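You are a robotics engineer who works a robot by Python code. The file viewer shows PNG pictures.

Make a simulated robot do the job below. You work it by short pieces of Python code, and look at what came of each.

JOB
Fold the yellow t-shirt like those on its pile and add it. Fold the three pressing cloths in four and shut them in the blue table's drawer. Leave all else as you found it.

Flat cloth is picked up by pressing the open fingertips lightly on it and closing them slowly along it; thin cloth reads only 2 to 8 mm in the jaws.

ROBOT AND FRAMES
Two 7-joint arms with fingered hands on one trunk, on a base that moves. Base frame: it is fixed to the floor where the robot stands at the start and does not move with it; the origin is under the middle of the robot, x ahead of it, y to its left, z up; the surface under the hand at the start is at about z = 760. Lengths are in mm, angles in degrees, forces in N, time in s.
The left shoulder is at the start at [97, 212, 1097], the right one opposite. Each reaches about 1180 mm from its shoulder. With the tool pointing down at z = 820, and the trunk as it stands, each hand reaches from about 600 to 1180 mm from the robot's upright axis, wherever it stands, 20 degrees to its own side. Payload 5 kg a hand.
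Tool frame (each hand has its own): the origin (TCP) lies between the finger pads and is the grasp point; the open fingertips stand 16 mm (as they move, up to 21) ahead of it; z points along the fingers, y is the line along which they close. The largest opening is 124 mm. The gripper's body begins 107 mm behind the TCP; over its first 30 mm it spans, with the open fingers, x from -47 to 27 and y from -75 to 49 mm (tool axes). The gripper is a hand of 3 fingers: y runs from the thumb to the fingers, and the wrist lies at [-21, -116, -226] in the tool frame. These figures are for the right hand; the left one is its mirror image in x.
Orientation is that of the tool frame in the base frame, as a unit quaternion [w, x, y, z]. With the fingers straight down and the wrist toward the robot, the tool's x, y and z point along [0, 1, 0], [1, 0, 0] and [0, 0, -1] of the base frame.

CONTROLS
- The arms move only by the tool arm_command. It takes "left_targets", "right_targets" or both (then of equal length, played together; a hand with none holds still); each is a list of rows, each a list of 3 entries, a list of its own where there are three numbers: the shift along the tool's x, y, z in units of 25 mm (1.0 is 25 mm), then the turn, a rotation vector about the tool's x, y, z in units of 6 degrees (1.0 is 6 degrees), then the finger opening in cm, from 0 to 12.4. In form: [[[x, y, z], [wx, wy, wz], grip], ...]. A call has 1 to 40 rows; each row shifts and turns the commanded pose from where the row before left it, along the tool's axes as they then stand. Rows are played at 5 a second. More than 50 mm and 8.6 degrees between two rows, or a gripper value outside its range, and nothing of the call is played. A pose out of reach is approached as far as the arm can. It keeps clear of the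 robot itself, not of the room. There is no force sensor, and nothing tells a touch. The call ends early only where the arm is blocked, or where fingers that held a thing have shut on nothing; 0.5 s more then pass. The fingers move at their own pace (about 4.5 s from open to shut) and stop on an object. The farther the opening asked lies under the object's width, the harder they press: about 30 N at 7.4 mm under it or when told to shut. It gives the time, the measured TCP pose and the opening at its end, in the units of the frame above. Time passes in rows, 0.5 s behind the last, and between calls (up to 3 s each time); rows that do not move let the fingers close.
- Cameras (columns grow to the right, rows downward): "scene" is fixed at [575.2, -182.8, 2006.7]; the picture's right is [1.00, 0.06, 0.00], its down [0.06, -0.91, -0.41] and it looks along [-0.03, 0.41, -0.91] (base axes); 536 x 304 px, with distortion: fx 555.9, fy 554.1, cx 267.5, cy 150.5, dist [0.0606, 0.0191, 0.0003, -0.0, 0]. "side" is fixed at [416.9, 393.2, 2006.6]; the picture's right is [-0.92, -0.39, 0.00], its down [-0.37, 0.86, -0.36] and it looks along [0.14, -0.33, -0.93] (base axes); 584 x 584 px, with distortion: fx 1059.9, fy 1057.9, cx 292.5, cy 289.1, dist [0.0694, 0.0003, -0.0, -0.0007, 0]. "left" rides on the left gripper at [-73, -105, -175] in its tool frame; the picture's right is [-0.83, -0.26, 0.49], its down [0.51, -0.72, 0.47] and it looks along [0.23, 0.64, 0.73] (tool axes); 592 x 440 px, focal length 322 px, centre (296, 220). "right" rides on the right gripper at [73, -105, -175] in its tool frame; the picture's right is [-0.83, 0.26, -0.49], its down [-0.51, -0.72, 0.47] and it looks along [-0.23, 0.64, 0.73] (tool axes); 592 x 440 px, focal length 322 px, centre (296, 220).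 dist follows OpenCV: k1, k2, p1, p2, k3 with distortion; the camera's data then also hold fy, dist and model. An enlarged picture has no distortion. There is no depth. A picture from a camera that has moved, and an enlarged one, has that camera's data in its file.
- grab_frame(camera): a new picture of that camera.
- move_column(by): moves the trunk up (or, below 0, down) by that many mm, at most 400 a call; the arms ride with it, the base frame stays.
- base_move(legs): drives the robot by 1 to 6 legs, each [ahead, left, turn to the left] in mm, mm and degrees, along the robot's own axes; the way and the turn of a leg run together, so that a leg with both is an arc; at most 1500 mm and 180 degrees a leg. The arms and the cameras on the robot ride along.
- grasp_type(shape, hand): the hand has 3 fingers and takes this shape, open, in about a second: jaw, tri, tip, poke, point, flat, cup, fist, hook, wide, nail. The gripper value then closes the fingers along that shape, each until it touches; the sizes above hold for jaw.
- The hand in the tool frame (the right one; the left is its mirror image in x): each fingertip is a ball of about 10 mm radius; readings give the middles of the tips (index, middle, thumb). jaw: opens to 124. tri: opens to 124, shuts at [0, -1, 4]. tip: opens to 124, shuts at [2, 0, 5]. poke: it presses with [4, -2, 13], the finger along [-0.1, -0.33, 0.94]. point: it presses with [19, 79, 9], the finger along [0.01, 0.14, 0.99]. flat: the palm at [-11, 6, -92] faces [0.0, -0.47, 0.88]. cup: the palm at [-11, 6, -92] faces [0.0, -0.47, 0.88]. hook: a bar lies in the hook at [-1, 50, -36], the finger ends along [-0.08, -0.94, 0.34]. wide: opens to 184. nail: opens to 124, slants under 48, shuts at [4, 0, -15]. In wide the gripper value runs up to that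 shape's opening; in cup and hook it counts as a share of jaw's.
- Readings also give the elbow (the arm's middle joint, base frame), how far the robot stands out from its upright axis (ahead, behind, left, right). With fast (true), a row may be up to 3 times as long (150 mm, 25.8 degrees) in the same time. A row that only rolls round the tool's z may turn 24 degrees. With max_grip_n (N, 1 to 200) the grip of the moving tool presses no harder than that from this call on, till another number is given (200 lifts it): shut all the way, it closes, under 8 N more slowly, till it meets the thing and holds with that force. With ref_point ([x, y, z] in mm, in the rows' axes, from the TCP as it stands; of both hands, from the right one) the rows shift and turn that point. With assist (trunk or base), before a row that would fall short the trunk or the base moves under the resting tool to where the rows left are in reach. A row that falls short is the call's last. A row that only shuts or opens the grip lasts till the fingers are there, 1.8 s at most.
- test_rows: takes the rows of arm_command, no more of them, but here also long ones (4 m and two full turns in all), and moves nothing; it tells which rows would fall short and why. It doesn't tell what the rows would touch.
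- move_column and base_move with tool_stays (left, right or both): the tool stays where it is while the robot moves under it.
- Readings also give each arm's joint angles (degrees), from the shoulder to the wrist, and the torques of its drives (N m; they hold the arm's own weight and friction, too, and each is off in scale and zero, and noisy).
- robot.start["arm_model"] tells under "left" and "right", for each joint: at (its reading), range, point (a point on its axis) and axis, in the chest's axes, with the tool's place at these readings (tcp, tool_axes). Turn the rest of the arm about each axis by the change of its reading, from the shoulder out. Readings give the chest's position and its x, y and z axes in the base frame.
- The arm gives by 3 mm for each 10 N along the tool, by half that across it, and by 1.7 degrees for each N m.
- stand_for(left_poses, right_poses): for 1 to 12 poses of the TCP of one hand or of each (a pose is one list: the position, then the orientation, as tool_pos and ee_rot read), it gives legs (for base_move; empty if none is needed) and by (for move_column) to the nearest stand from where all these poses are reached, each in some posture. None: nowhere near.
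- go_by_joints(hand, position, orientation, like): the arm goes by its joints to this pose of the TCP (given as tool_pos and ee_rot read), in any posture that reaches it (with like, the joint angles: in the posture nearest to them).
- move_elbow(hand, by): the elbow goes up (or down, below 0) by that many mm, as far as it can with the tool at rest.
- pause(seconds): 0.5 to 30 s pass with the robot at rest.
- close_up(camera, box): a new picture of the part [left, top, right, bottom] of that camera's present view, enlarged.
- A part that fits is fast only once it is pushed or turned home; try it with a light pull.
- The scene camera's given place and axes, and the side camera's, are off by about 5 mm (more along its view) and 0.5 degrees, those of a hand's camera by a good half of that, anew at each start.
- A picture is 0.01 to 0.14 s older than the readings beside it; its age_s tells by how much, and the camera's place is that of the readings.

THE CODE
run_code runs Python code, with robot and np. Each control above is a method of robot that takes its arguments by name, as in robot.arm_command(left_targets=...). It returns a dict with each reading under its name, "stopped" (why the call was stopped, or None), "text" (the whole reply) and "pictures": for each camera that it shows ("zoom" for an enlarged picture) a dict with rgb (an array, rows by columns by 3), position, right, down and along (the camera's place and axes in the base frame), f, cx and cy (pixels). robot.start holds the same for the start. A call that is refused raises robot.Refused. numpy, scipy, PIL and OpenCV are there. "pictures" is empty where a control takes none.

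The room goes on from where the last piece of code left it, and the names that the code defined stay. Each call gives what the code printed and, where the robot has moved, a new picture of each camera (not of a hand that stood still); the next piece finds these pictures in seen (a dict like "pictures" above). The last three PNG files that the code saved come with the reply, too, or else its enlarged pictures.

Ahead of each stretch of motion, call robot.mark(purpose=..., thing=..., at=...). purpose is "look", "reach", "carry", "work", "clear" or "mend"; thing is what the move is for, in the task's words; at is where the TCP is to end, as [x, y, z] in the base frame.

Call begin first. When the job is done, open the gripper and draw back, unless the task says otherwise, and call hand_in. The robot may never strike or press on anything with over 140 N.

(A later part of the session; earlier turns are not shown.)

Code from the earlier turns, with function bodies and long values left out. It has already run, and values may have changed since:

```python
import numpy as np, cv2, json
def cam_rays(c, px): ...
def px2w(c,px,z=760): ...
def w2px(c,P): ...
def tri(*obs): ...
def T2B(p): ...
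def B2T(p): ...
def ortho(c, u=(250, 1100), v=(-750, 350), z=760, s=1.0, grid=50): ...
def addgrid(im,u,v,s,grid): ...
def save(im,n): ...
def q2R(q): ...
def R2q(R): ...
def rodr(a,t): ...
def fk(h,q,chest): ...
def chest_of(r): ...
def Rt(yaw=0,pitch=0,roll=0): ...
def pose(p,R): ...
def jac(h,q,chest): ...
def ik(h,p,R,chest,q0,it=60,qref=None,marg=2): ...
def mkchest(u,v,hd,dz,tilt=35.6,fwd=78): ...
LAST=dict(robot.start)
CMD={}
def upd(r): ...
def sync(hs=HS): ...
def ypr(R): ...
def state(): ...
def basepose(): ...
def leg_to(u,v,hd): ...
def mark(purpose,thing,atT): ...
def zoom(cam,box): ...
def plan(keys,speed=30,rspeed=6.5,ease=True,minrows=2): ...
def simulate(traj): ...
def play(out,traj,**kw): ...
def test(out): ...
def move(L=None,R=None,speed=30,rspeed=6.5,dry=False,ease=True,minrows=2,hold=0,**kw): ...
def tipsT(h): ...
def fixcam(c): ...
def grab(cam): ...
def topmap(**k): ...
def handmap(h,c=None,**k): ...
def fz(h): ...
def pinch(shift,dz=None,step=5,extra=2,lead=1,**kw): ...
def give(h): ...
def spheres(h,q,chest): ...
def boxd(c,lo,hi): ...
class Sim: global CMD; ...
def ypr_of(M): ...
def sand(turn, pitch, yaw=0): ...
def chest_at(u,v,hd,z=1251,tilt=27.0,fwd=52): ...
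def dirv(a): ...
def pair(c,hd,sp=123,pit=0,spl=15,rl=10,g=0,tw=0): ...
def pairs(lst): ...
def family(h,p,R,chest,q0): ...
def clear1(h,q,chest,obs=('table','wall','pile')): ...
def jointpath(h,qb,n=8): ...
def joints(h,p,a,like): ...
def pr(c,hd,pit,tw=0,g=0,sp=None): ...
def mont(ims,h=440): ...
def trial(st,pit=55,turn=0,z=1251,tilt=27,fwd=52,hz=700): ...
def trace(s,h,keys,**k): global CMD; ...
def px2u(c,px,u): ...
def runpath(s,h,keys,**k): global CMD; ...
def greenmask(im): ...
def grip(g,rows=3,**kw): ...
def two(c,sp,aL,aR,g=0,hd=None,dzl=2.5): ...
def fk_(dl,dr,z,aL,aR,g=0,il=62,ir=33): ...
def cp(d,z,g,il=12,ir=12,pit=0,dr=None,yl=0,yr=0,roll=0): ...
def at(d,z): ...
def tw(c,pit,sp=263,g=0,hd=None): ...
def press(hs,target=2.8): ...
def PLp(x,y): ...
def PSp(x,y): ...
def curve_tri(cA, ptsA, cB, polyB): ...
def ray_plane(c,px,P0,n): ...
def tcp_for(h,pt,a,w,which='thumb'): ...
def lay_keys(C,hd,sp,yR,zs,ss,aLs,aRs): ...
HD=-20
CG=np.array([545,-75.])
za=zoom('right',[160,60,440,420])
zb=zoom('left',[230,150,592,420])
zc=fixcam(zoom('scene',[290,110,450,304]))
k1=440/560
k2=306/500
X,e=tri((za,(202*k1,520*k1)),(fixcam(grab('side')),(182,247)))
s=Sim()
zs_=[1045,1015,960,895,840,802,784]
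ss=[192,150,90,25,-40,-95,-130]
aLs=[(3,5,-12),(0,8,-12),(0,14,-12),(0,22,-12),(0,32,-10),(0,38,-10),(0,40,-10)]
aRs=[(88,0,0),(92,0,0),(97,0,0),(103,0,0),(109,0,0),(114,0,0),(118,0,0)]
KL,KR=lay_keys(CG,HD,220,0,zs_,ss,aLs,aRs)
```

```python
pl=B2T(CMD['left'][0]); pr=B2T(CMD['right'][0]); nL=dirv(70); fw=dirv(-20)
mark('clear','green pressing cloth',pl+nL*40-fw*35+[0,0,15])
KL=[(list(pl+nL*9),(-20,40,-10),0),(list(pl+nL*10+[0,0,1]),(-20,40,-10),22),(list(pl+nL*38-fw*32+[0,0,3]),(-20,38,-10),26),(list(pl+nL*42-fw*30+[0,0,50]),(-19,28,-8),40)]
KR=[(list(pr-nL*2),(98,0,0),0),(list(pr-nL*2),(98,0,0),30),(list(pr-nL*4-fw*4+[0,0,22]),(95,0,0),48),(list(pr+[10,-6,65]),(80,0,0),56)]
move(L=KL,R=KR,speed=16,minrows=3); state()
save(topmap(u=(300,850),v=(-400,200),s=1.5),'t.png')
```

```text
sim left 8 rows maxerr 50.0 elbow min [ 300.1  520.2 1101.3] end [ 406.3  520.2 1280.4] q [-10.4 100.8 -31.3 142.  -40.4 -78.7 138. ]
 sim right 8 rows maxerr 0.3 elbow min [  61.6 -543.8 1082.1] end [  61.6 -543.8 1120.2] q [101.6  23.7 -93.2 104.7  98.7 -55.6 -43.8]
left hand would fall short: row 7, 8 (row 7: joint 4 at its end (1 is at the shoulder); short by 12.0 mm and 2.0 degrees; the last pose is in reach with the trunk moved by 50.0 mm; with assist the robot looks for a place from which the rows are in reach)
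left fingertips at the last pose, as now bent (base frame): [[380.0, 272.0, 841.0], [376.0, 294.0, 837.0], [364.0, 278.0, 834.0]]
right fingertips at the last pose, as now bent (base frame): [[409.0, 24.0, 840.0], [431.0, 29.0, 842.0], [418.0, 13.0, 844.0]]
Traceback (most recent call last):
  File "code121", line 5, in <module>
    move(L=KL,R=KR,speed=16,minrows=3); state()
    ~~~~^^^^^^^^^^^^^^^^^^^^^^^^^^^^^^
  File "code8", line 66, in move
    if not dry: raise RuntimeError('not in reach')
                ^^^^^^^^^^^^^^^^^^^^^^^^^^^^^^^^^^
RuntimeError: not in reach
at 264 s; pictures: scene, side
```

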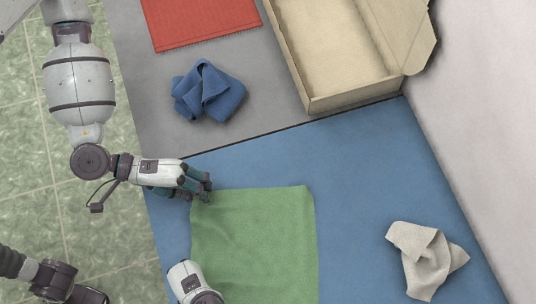

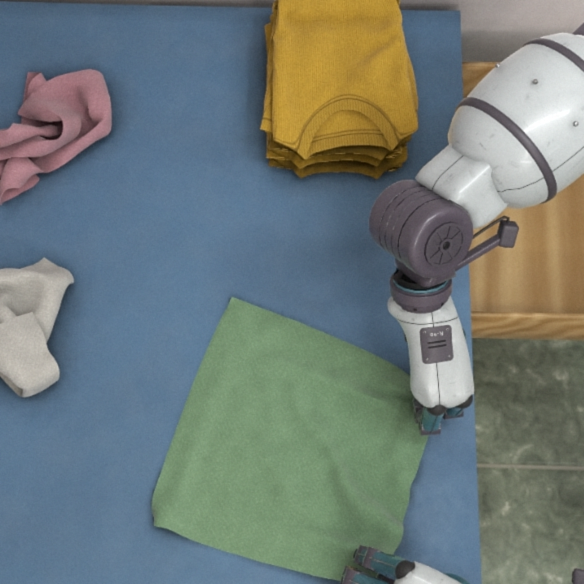

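```python
KL=[(list(pl+nL*9),(-20,38,-10),0),(list(pl+nL*10+[0,0,1]),(-20,34,-10),22),(list(pl+nL*50-fw*8+[0,0,3]),(-20,26,-8),26),(list(pl+nL*52+fw*5+[0,0,42]),(-19,14,-5),40),((545,70,835),(-16,3,0),56)]
KR=[(list(pr-nL*2),(98,0,0),0),(list(pr-nL*2),(98,0,0),30),(list(pr-nL*4-fw*4+[0,0,22]),(95,0,0),48),(list(pr+[25,-8,55]),(70,0,0),56),((485,-165,835),(5,2,0),56)]
s=Sim(); s.move(L=KL,R=KR,speed=20,rspeed=8,minrows=3)
move(L=KL,R=KR,speed=20,rspeed=8,minrows=3); state()
save(topmap(u=(300,850),v=(-400,200),s=1.5),'t.png')
```

```text
18 rows | l-table:43(thumb,0)
     left err 23.2 lim (np.float64(2.0), 4) q [-14. 121.  -4. 136.  15. -53. 127.] elb [ 465.  397. 1402.]
     right err 0.2 lim (np.float64(34.0), 4) q [ 96.  21. -90. 110.  38. -64.  55.] elb [  66. -524. 1076.]
left T [544.6  70.3 835.9] ypr [-16.    2.8   0.1] err [-0.4  0.3  0.9] w 53.1 elb [ 465.8  391.4 1408.2] tipz [822.8 823.3 819.5]
    q [-14.4 122.1  -4.7 136.2  14.4 -52.9 128.2] tq [23.8 17.5 10.7  3.2 -0.9 -0.8  0.3]
right T [ 485.1 -165.2  835.1] ypr [ 5.1  1.9 -0. ] err [ 0.1 -0.2  0.1] w 53.4 elb [  63.3 -522.5 1068. ] tipz [821.5 821.8 819.6]
    q [ 94.6  21.4 -89.2 110.2  37.7 -64.6  53.4] tq [41.3 -2.9 16.8  4.8 -0.7  1.2  0.1]
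at 269 s; pictures: scene, right, left, side, t.png
```

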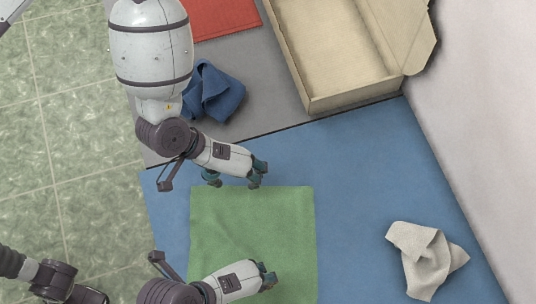

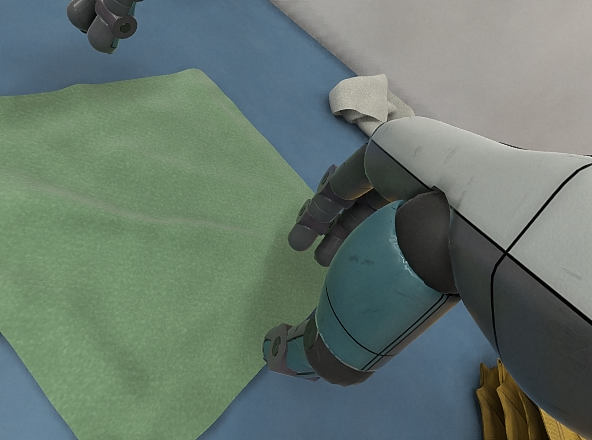

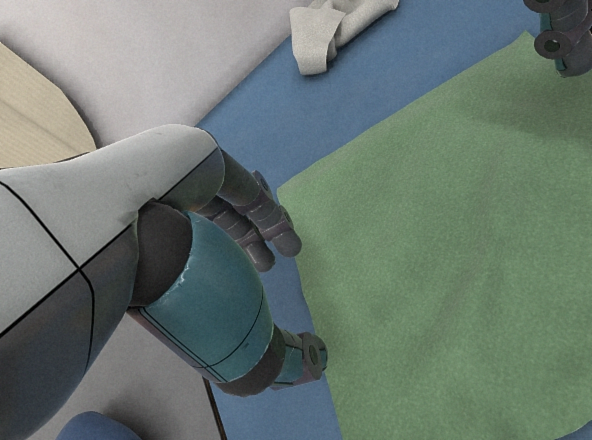

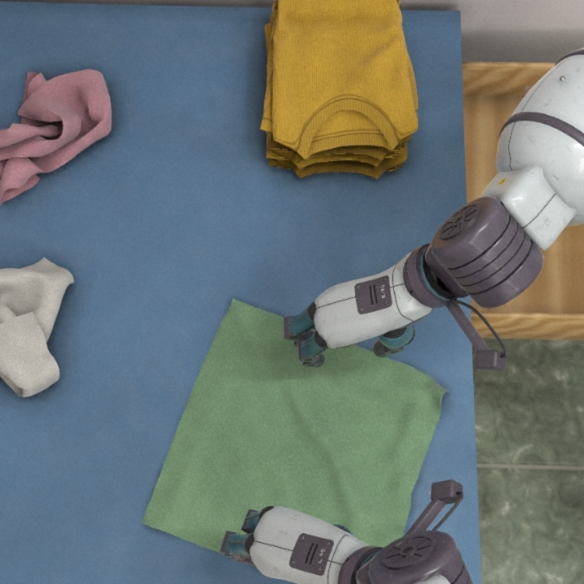

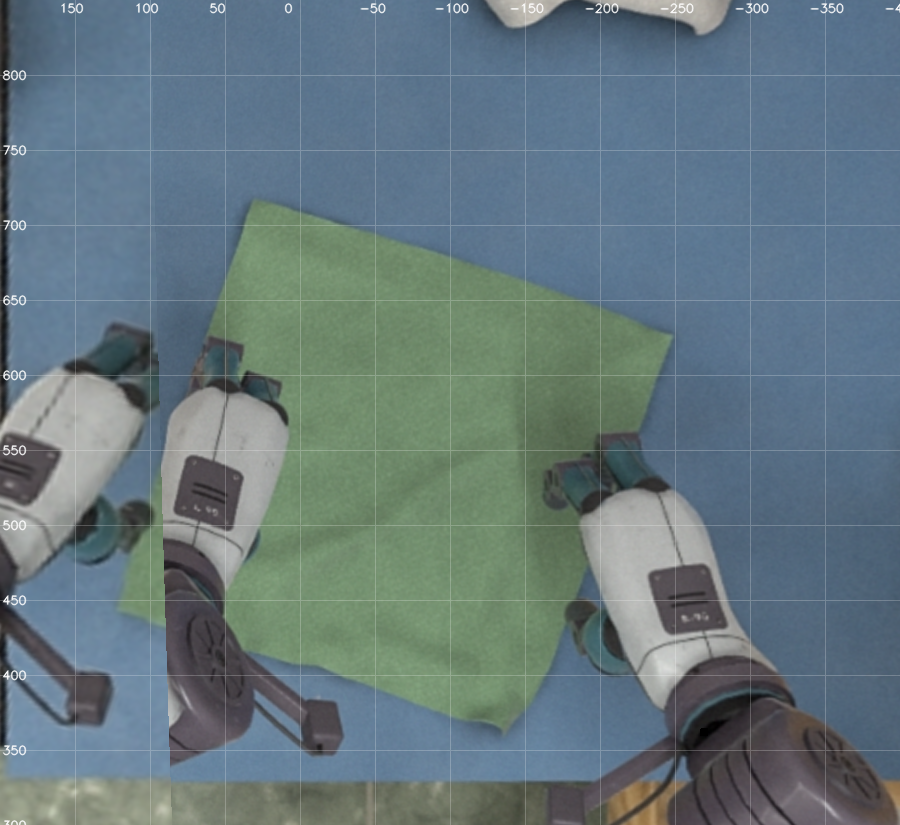

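```python
HD=-18.2
PLg=(567,36.6); PRg=(503.6,-155.6)
mark('reach','green pressing cloth',PLg+(778,))
move(L=[(PLg+(800,),(HD,2.5,0),50),(PLg+(778,),(HD,2.5,0),50)],R=[(PRg+(797,),(HD,2.5,0),50),(PRg+(773,),(HD,2.5,0),50)],speed=[22,12])
press(['left','right'],3.0); state()
save(mont([handmap('left',half=170,s=1.6),handmap('right',half=170,s=1.6)],540),'a.png')
```

```text
give {'left': 1.8, 'right': 1.3}
  give {'left': 2.8, 'right': 2.8}
left T [565.9  36.7 779.6] ypr [-18.1   2.3  -0.1] err [-1.1  0.1  2.8] w 49.5 elb [ 501.4  346.1 1361.9] tipz [766.5 767.  764.2]
    q [-30.1 124.4   7.  128.4  12.4 -51.7 130.3] tq [25.4 12.5 10.4  2.7 -0.5 -0.5  0.2]
right T [ 503.3 -155.3  774.1] ypr [-18.1   2.6  -0.1] err [-0.3  0.3  2.8] w 50.1 elb [  87.1 -470.5 1012.2] tipz [760.2 760.1 759.6]
    q [ 87.7  14.5 -90.2 104.7  22.7 -78.1  75.2] tq [36.7 -4.  12.9  5.5 -0.5  0.6  0.1]
at 271 s; pictures: scene, right, left, side, a.png
```

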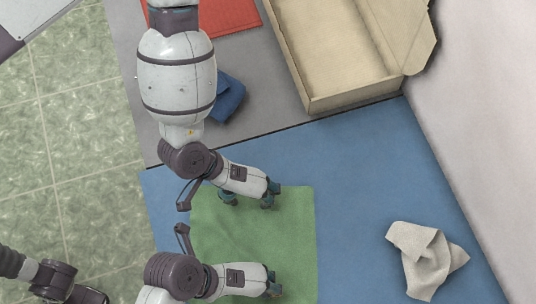

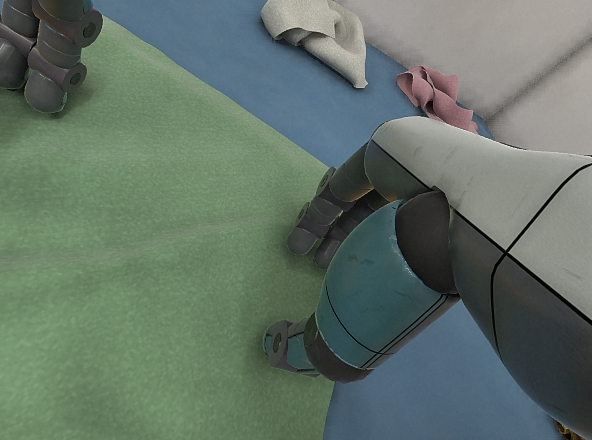

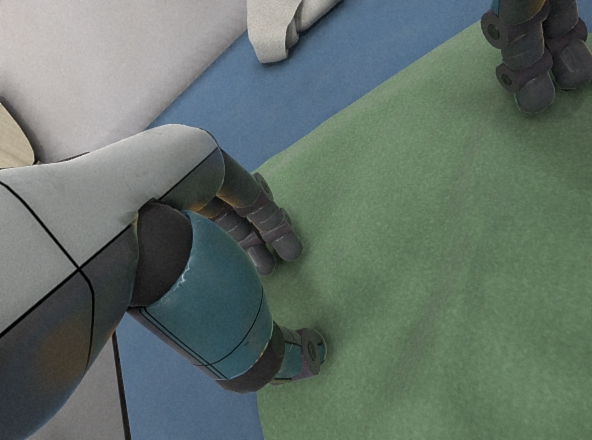

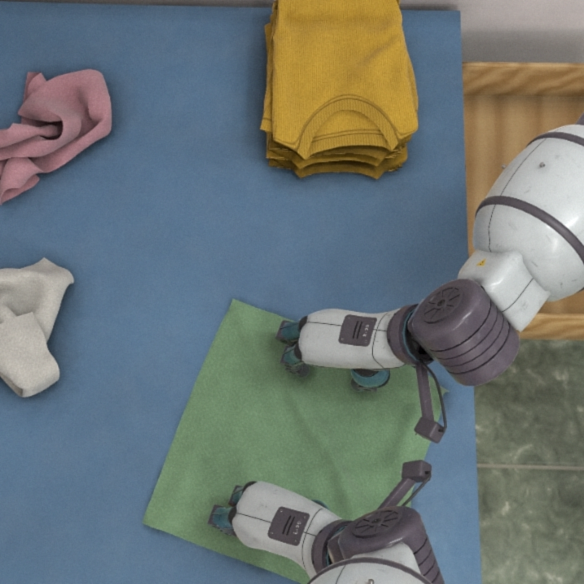

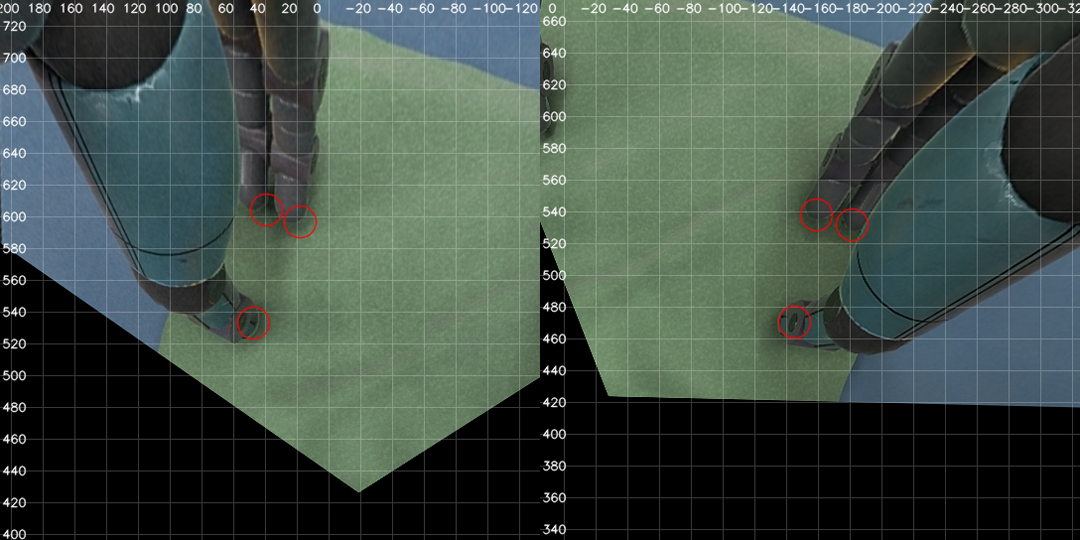

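```python
r=pinch({'left':0,'right':0},dz={'left':0.5,'right':0.5},step=5,lead=0,max_grip_n=16)
state()
save(mont([fz('left'),fz('right')]),'a.png'); save(topmap(u=(300,850),v=(-400,200),s=1.5),'t.png')
```

```text
STOPPED stopped in row 3 (left hand): the held thing left the tool; the commanded pose is now the measured one
clock: 272.9
left_tool_pos: [513.1, 242.8, 780.1]
left_ee_rot: [0.015, 0.684, 0.729, 0.015]
left_width: 40.5
left_shape: jaw
left_fingertips: [[-8.6, 28.8, 4.9], [14.9, 28.7, 4.4], [0.3, -36.4, 4.3]]
left_joint angles: [-30.0, 124.3, 7.0, 128.4, 12.5, -51.7, 130.2]
left_joint torques: [27.6, 13.56, 10.54, 2.66, -0.47, -0.51, 0.08]
left_elbow: [337.9, 507.0, 1361.9]
right_tool_pos: [525.5, 41.5, 772.3]
right_ee_rot: [0.016, 0.684, 0.729, 0.015]
right_width: 25.8
right_shape: jaw
right_fingertips: [[8.6, 19.8, 3.7], [-15.2, 23.5, 4.6], [0.6, -18.7, 2.4]]
right_joint angles: [87.6, 14.5, -90.2, 1
STOPPED: stopped in row 3 (left hand): the held thing left the tool; the commanded pose is now the measured one
left T [566.5  35.9 780.1] ypr [-18.1   2.4  -0.1] err [0. 0. 0.] w 40.5 elb [ 501.4  346.1 1361.9] tipz [766.4 766.9 764.3]
    q [-30.  124.3   7.  128.4  12.5 -51.7 130.2] tq [27.6 13.6 10.5  2.7 -0.5 -0.5  0.1]
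right T [ 503.6 -155.7  772.3] ypr [-18.1   2.5  -0.2] err [0. 0. 0.] w 25.8 elb [  87.2 -470.5 1011.2] tipz [759.4 758.8 759.1]
    q [ 87.6  14.5 -90.2 104.5  22.7 -78.   75.2] tq [36.9 -5.  14.3  5.5 -0.7  0.7  0.1]
at 274 s; pictures: scene, right, left, side, a.png, t.png
```

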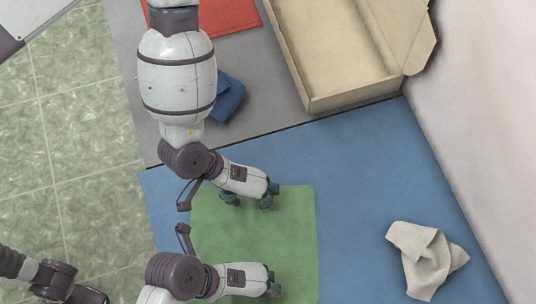

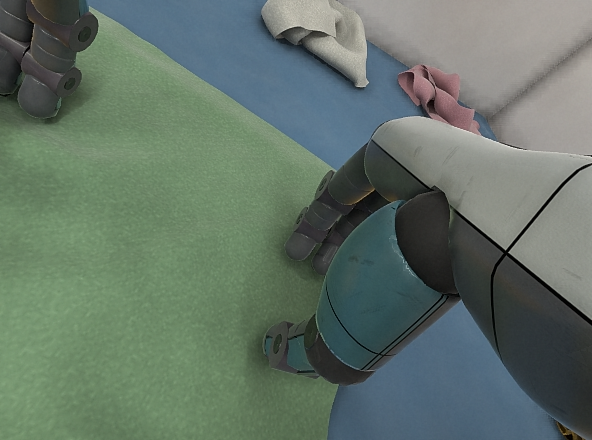

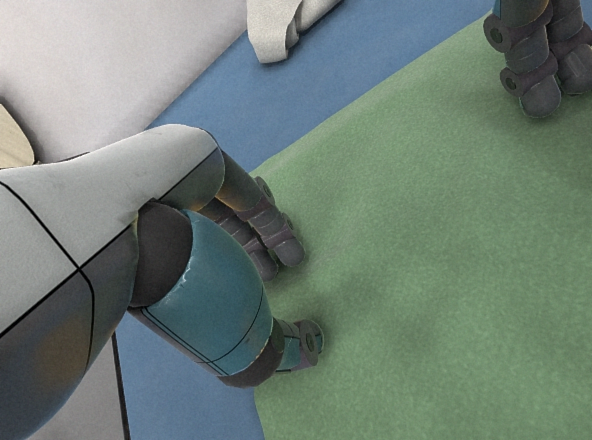

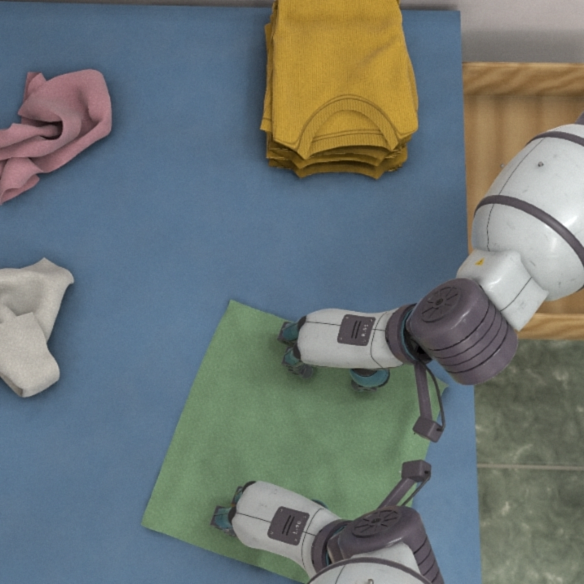

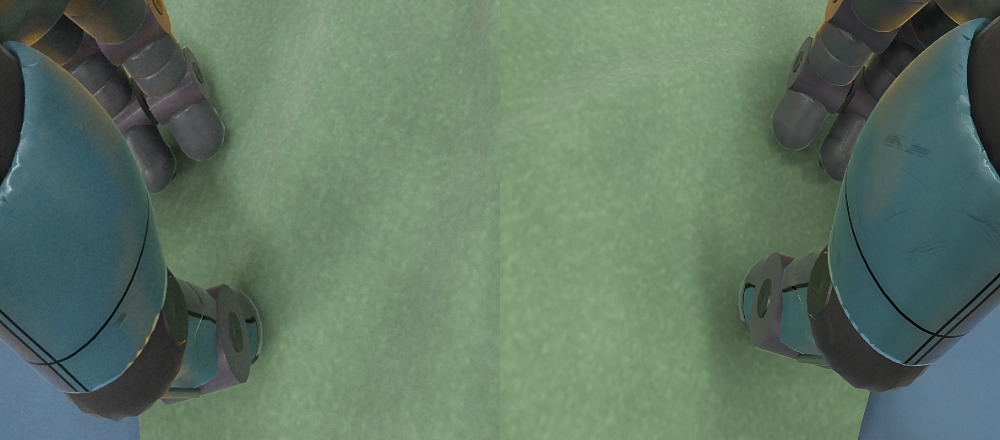

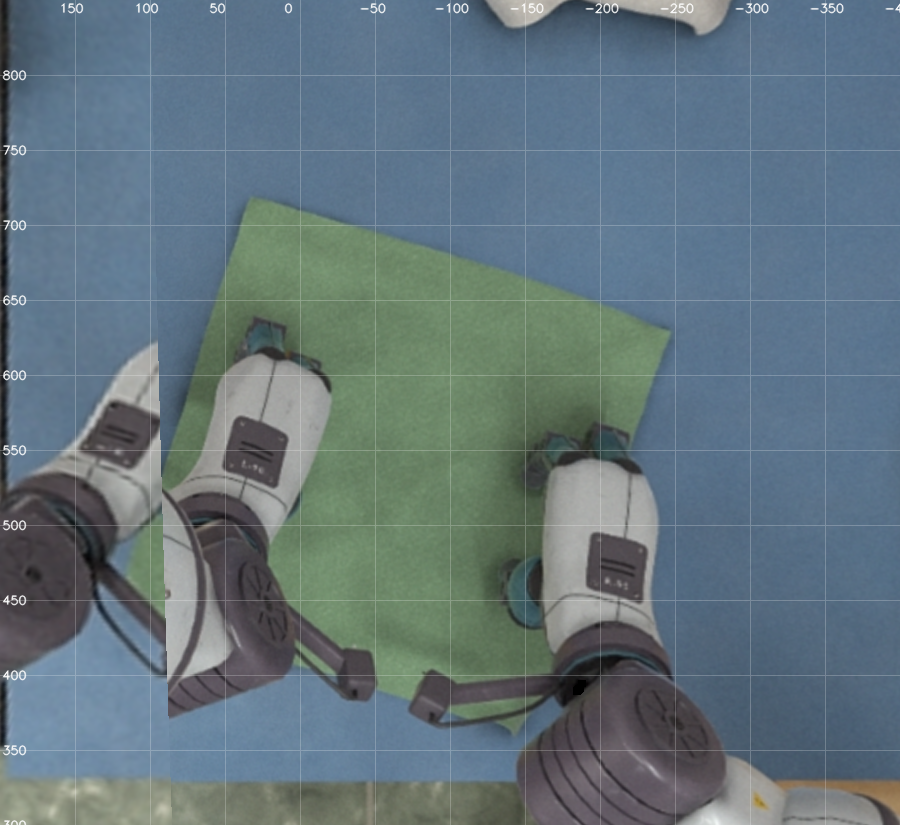

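```python
r=robot.grab_frame(camera='left'); print([k for k in r if k!='pictures']); 
if 'left_width' in r: upd(r); state(); print(LAST['left_fingertips'],LAST['right_fingertips'])
print(CMD['left'][2],CMD['right'][2])
```

```text
['stopped', 'text', 'taken']
5.0 5.0
at 274 s; pictures: none, as the robot has not moved
```

```python
def downclose(zs,w0=None,rows=2,**kw):
    out={};traj={}
    for h in zs:
        p,R_,g=CMD[h]; g0=g if w0 is None else w0[h]/10
        dv=np.array([0,0,zs[h]-p[2]]); out[h]=[[[float(x) for x in R_.T@dv/25],[0,0,0],g0],[[0,0,0],[0,0,0],g0]]+[[[0,0,0],[0,0,0],0.0]]*rows
        traj[h]=[(p+dv,R_,g0)]*2+[(p+dv,R_,0.0)]*rows
    return play(out,traj,**kw)
r=downclose({'left':776.6,'right':770.8},{'left':45,'right':45},max_grip_n=30)
state(); print(LAST['left_fingertips'],LAST['right_fingertips'])
save(mont([fz('left'),fz('right')]),'a.png'); save(topmap(u=(300,850),v=(-400,200),s=1.5),'t.png')
```

```text
left T [566.8  36.2 779.1] ypr [-18.1   2.6   0.1] err [0.2 0.3 2.5] w 0.0 elb [ 502.5  345.7 1360. ] tipz [764.4 766.6 766.6]
    q [-30.4 124.3   7.3 128.3  12.3 -52.1 130.2] tq [23.4 12.4 10.   2.5 -0.3 -0.1  0.1]
right T [ 503.  -155.2  772.6] ypr [-18.1   2.5   0. ] err [-0.6  0.6  1.8] w 0.0 elb [  87.2 -470.5 1011.2] tipz [757.5 758.7 759. ]
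    q [ 87.5  14.5 -90.2 104.5  22.7 -77.9  75.2] tq [36.4 -2.7 13.4  4.4 -0.8  0.3  0.1]
[[-8.2, -0.9, 4.7], [13.8, 0.3, 2.5], [1.2, -11.1, 2.0]] [[8.3, 3.3, 5.2], [-14.8, 0.1, 3.9], [-0.9, -7.0, 3.3]]
at 277 s; pictures: scene, right, left, side, a.png, t.png
```

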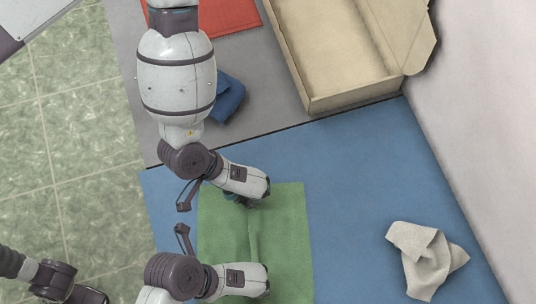

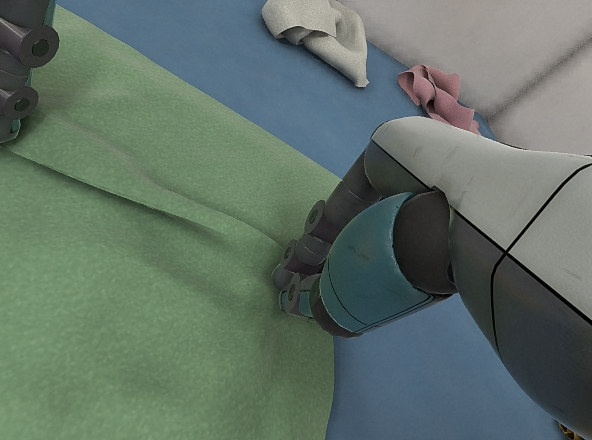

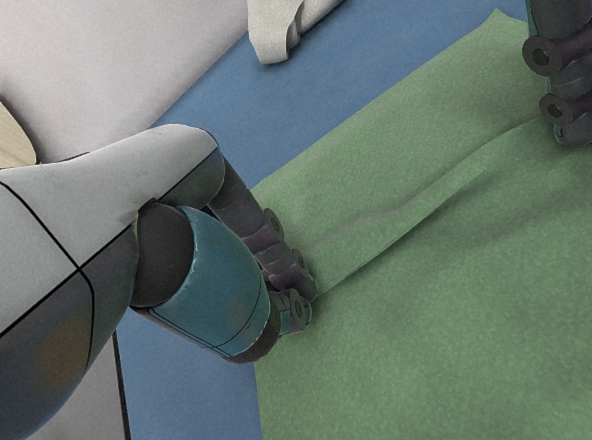

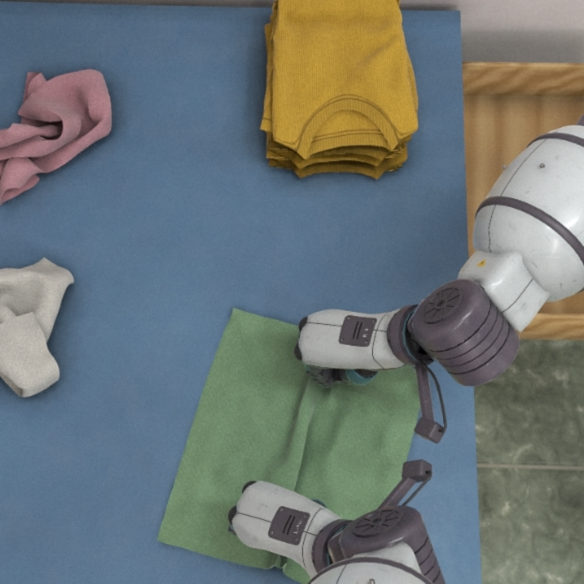

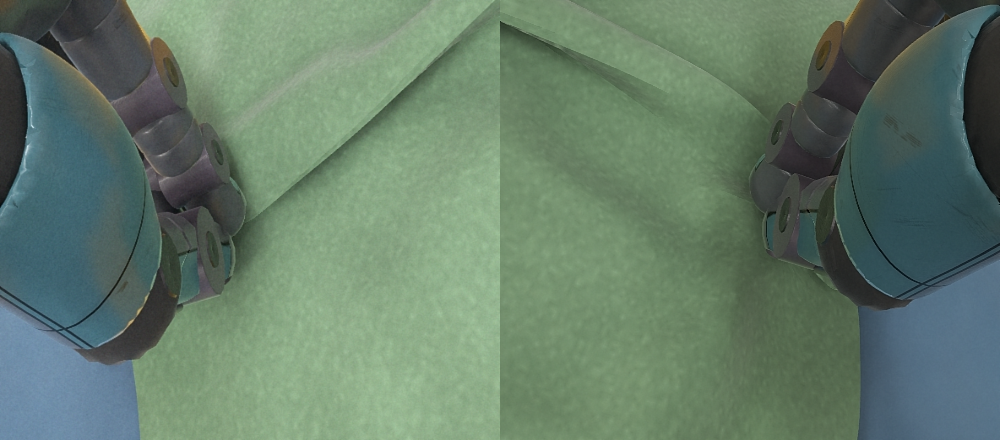

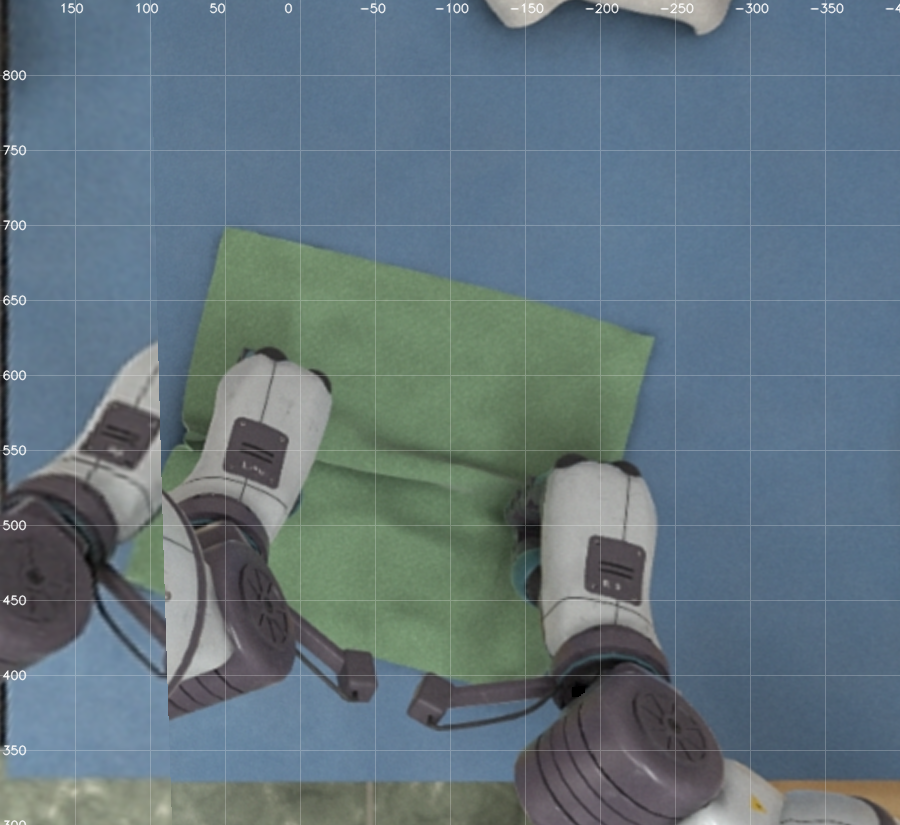

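```python
pl=B2T(CMD['left'][0]); pr=B2T(CMD['right'][0])
mark('work','green pressing cloth',pl+[0,0,28])
move(L=[(list(pl+[0,0,28]),(HD,2.5,0),0)],R=[(list(pr+[0,0,28]),(HD,2.5,0),0)],speed=8)
state(); print(LAST['left_fingertips'],LAST['right_fingertips'])
save(mont([fz('left'),fz('right')]),'a.png'); save(topmap(u=(300,850),v=(-400,200),s=1.5),'t.png')
```

```text
left T [566.9  35.8 803.2] ypr [-18.1   2.5  -0.2] err [ 0.4 -0.1 -1.4] w 0.0 elb [ 492.8  354.  1381. ] tipz [788.5 790.6 790.7]
    q [-25.5 124.4   4.9 130.   14.6 -51.1 128.7] tq [27.4 15.2 12.3  1.4 -0.7 -0.8  0.2]
right T [ 503.5 -155.9  797.4] ypr [-18.1   2.5  -0.2] err [-0.1 -0.2 -1.4] w 0.0 elb [  90.2 -473.9 1021. ] tipz [782.1 782.2 783. ]
    q [ 88.6  14.7 -88.7 106.2  24.2 -80.   74.5] tq [40.2 -5.2 15.4  5.8 -0.8  0.6  0.1]
[[-7.7, 2.7, 4.8], [14.7, 0.5, 2.6], [0.2, -9.0, 2.1]] [[8.2, 2.1, 5.4], [-15.8, 6.0, 5.5], [-2.0, -10.0, 4.0]]
at 281 s; pictures: scene, right, left, side, a.png, t.png
```

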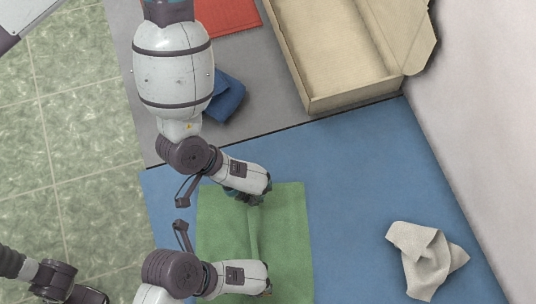

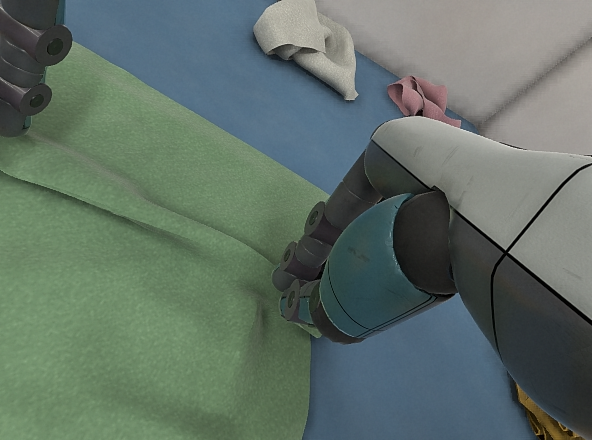

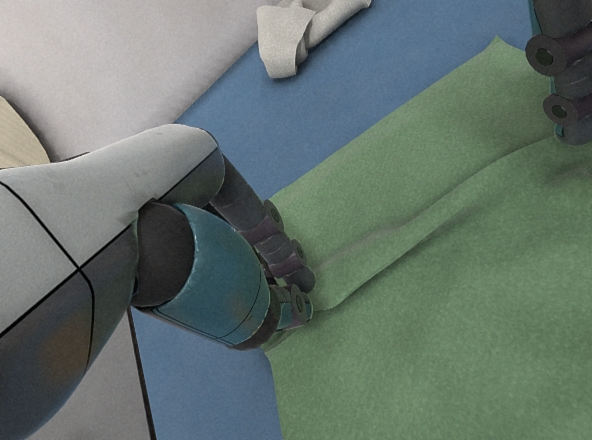

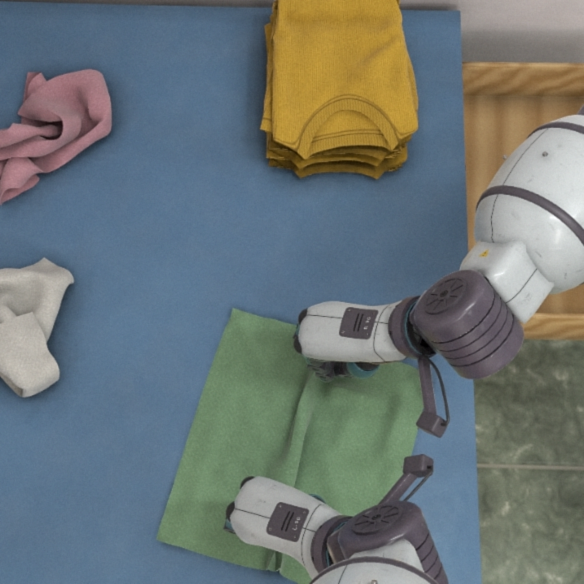

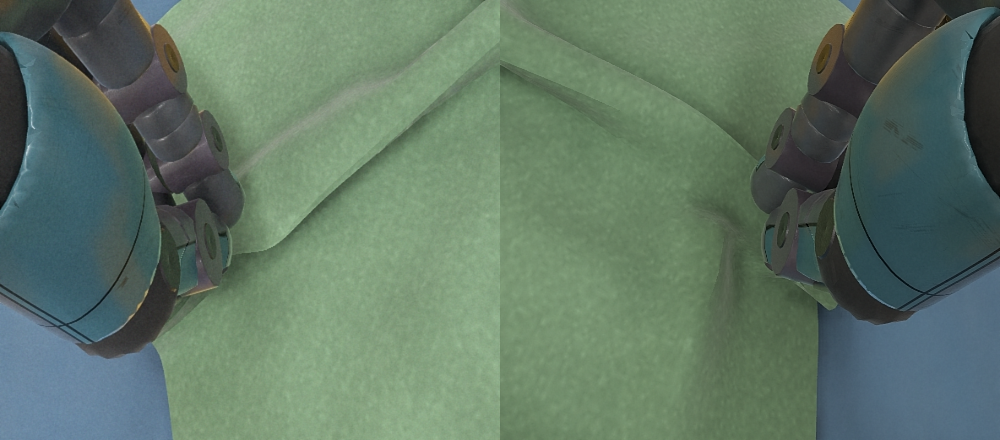

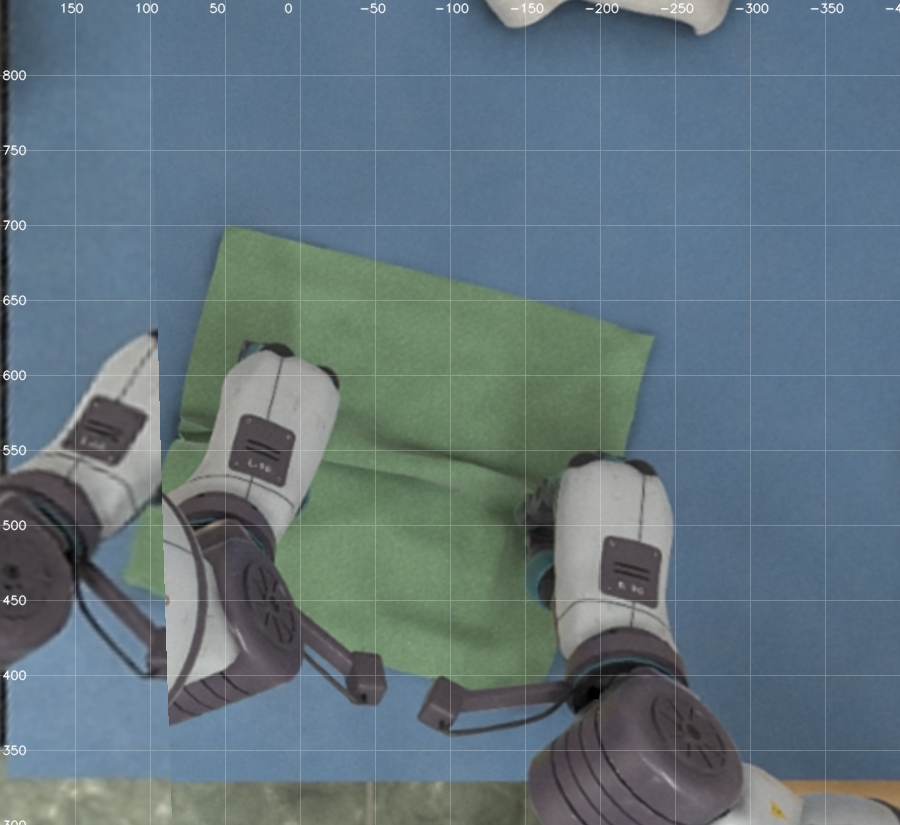

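```python
HD=-16
PLg=(567,35); PRg=(515,-158)
mark('mend','green pressing cloth',PLg+(777,))
move(L=[(PLg+(800,),(HD,1.0,0),48)],R=[(PRg+(795,),(HD,2.0,0),48)],hold=2)
move(L=[(PLg+(777.5,),(HD,1.0,0),48)],R=[(PRg+(771.5,),(HD,2.0,0),48)],speed=10)
press(['left','right'],2.6)
grip({'left':96,'right':96},rows=1)
state(); print(LAST['left_fingertips'],LAST['right_fingertips'])
save(mont([fz('left'),fz('right')]),'a.png'); save(topmap(u=(300,850),v=(-400,200),s=1.5),'t.png')
```

```text
give {'left': 0.6, 'right': 1.7}
  give {'left': 2.4, 'right': 2.2}
left T [566.6  34.9 778. ] ypr [-16.2   0.4  -0.1] err [-0.4 -0.1  2.5] w 68.7 elb [ 503.5  337.7 1366. ] tipz [762.8 764.8 764.1]
    q [-30.2 125.5   7.5 127.6  16.3 -50.6 130.2] tq [25.3 12.   8.7  1.4 -0.5 -0.5  0.1]
right T [ 514.7 -157.8  772.9] ypr [-16.3   1.4   0. ] err [-0.3  0.2  1.4] w 93.3 elb [  91.9 -469.5 1016. ] tipz [758.5 758.9 756.7]
    q [ 88.2  14.  -89.6 102.4  25.2 -75.9  72.3] tq [36.6 -5.1 12.5  5.8 -0.4  0.6  0.1]
[[-8.1, 43.0, 5.5], [16.0, 44.1, 3.5], [-0.6, -43.7, 3.6]] [[8.6, 56.7, 5.8], [-15.5, 55.8, 5.3], [-0.2, -54.8, 4.9]]
at 287 s; pictures: scene, right, left, side, a.png, t.png
```

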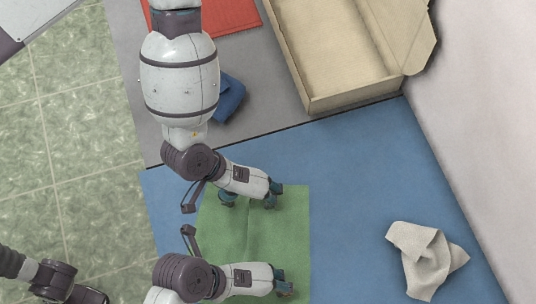

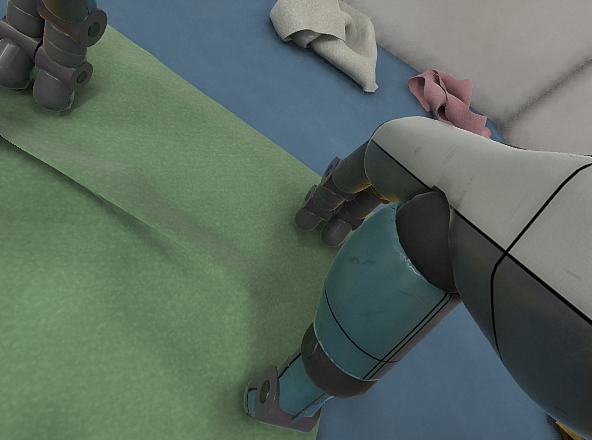

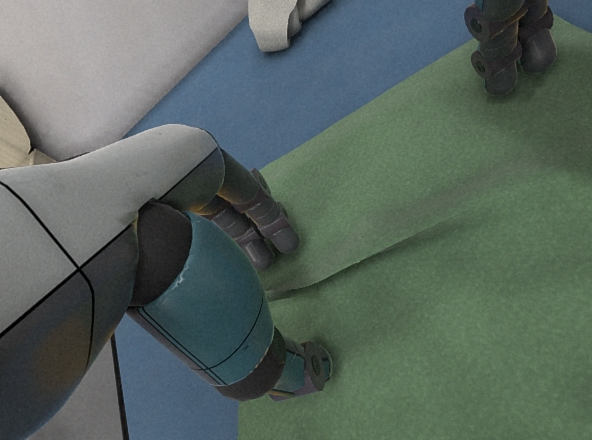

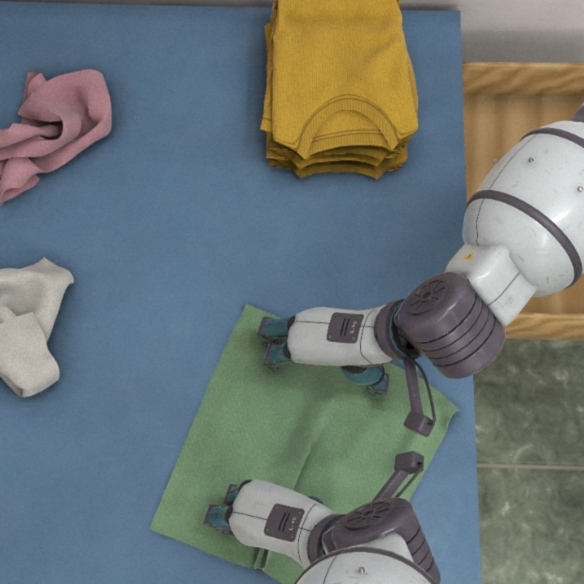

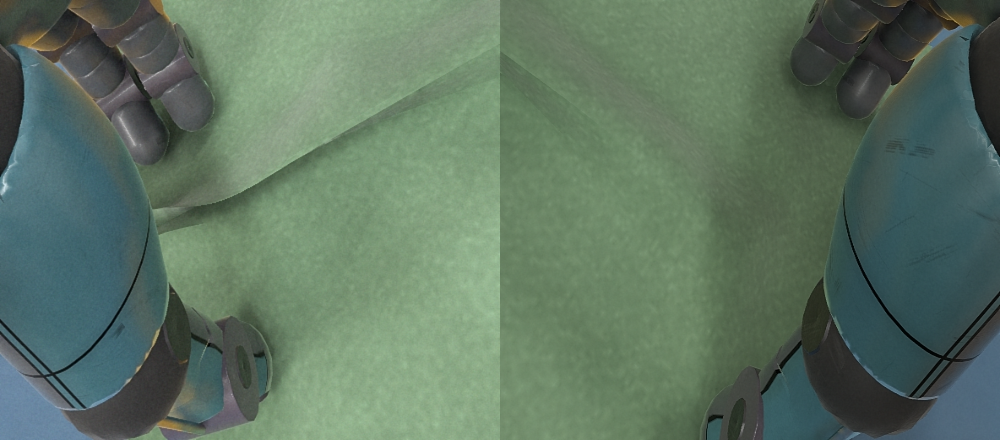

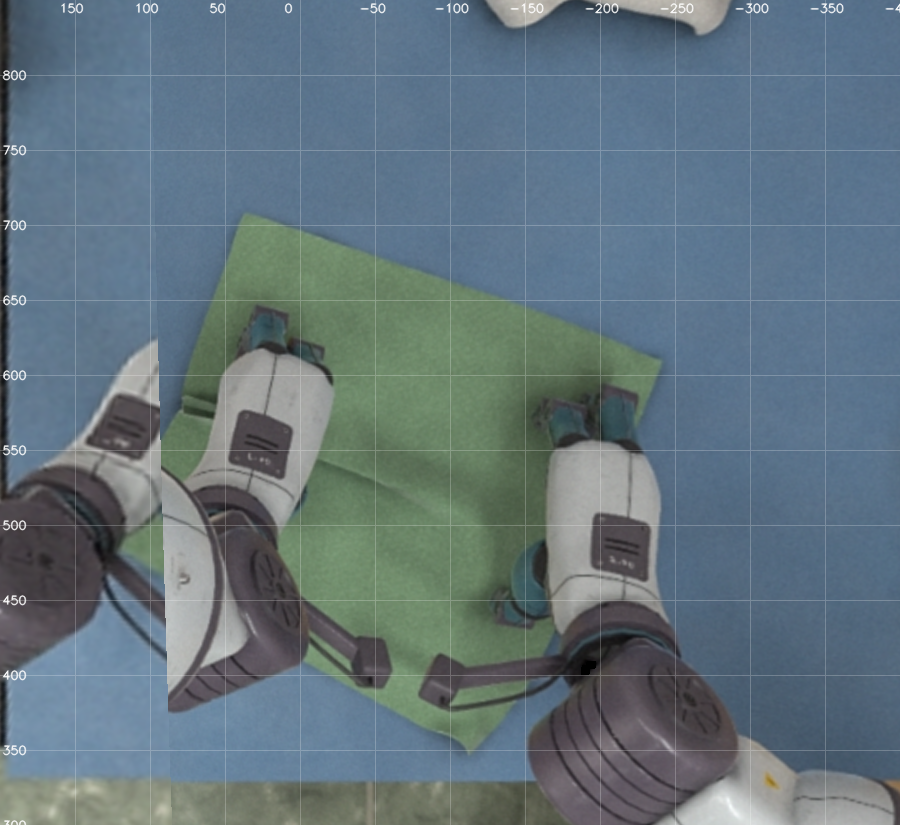

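```python
z1=zoom('side',[220,510,320,584]); z2=zoom('scene',[215,165,295,225]); z3=zoom('right',[0,60,200,260]); z4=zoom('left',[230,230,400,350])
save(mont([z1['rgb'],z2['rgb']],500),'a.png'); save(mont([z3['rgb'],z4['rgb']],500),'b.png')
```

```text
at 287 s; pictures: a.png, b.png
```

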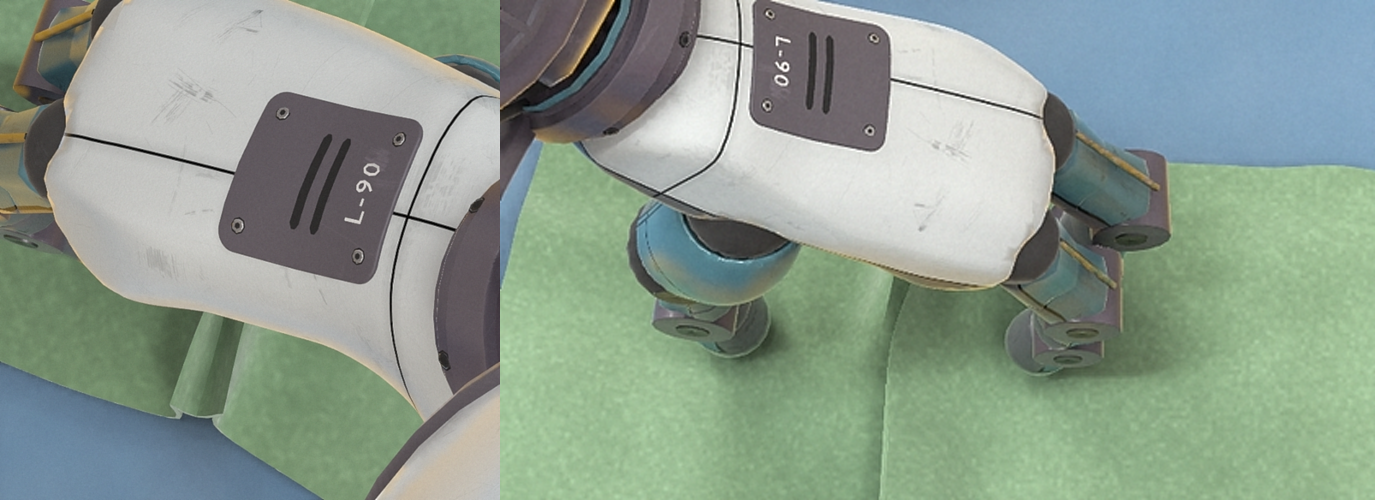

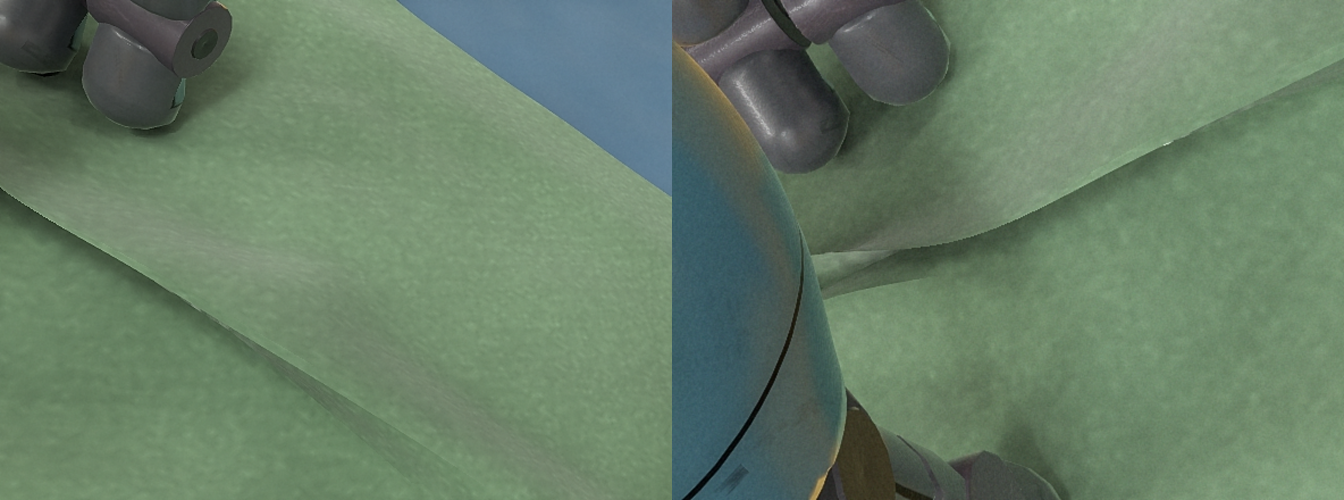

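```python
PLg=(570,41); PRg=(493,-142); aLg=(-22,0.8,-1.5); aRg=(-23,0.3,1.5)
pl=B2T(CMD['left'][0]); pr=B2T(CMD['right'][0])
mark('mend','green pressing cloth',PLg+(776,))
move(L=[(list(pl+[0,0,12]),(-17,1,0),92),(PLg+(790,),aLg,92)],R=[(list(pr+[0,0,12]),(-17,1.5,0),92),(PRg+(786,),aRg,92)],speed=10,hold=1)
move(L=[(PLg+(776.5,),aLg,92)],R=[(PRg+(771,),aRg,92)],speed=10)
press(['left','right'],2.8)
state(); print(LAST['left_fingertips'],LAST['right_fingertips'])
save(topmap(u=(300,850),v=(-400,200),s=1.5),'t.png')
```

```text
STOPPED stopped in row 4 (right hand): the held thing left the tool; the commanded pose is now the measured one
clock: 288.4
left_tool_pos: [513.9, 244.2, 788.2]
left_ee_rot: [0.009, 0.689, 0.725, 0.005]
left_width: 92.4
left_shape: jaw
left_fingertips: [[-7.9, 56.0, 5.4], [16.1, 55.4, 4.2], [-0.2, -57.7, 4.4]]
left_joint angles: [-27.3, 124.3, 5.6, 128.5, 14.4, -49.0, 128.3]
left_joint torques: [28.37, 13.86, 11.99, 2.1, -0.78, -0.58, 0.23]
left_elbow: [331.9, 510.0, 1372.0]
right_tool_pos: [530.5, 45.8, 784.4]
right_ee_rot: [0.003, 0.691, 0.723, 0.008]
right_width: 91.8
right_shape: jaw
right_fingertips: [[9.3, 55.8, 5.0], [-15.9, 54.9, 4.8], [-0.1, -56.6, 3.6]]
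right_joint angles: [88.0, 13.7, -88.4,
  give {'left': 1.3, 'right': 0.7}
  give {'left': 2.9, 'right': 2.5}
left T [569.8  40.3 777.9] ypr [-21.7   1.2  -1.4] err [-0.2 -0.7  2.9] w 92.7 elb [ 494.2  365.1 1361.2] tipz [763.9 764.2 762.3]
    q [-28.1 122.2   5.3 127.   10.7 -45.9 127. ] tq [24.4 13.4  9.6  2.1 -0.3 -0.4  0.3]
right T [ 492.5 -141.9  771.4] ypr [-23.2   0.2   1.5] err [-0.5  0.1  2.5] w 91.8 elb [  88.  -457.9  995.9] tipz [756.9 756.4 757.6]
    q [ 85.5  13.3 -88.3 105.   23.  -82.8  78.7] tq [36.  -5.2 13.   6.2 -0.2  0.4 -0. ]
[[-7.9, 56.0, 5.4], [15.6, 55.2, 4.5], [-0.2, -57.7, 4.4]] [[9.3, 55.8, 5.0], [-15.9, 54.9, 4.8], [-0.1, -56.6, 3.6]]
at 290 s; pictures: scene, right, left, side, t.png
```

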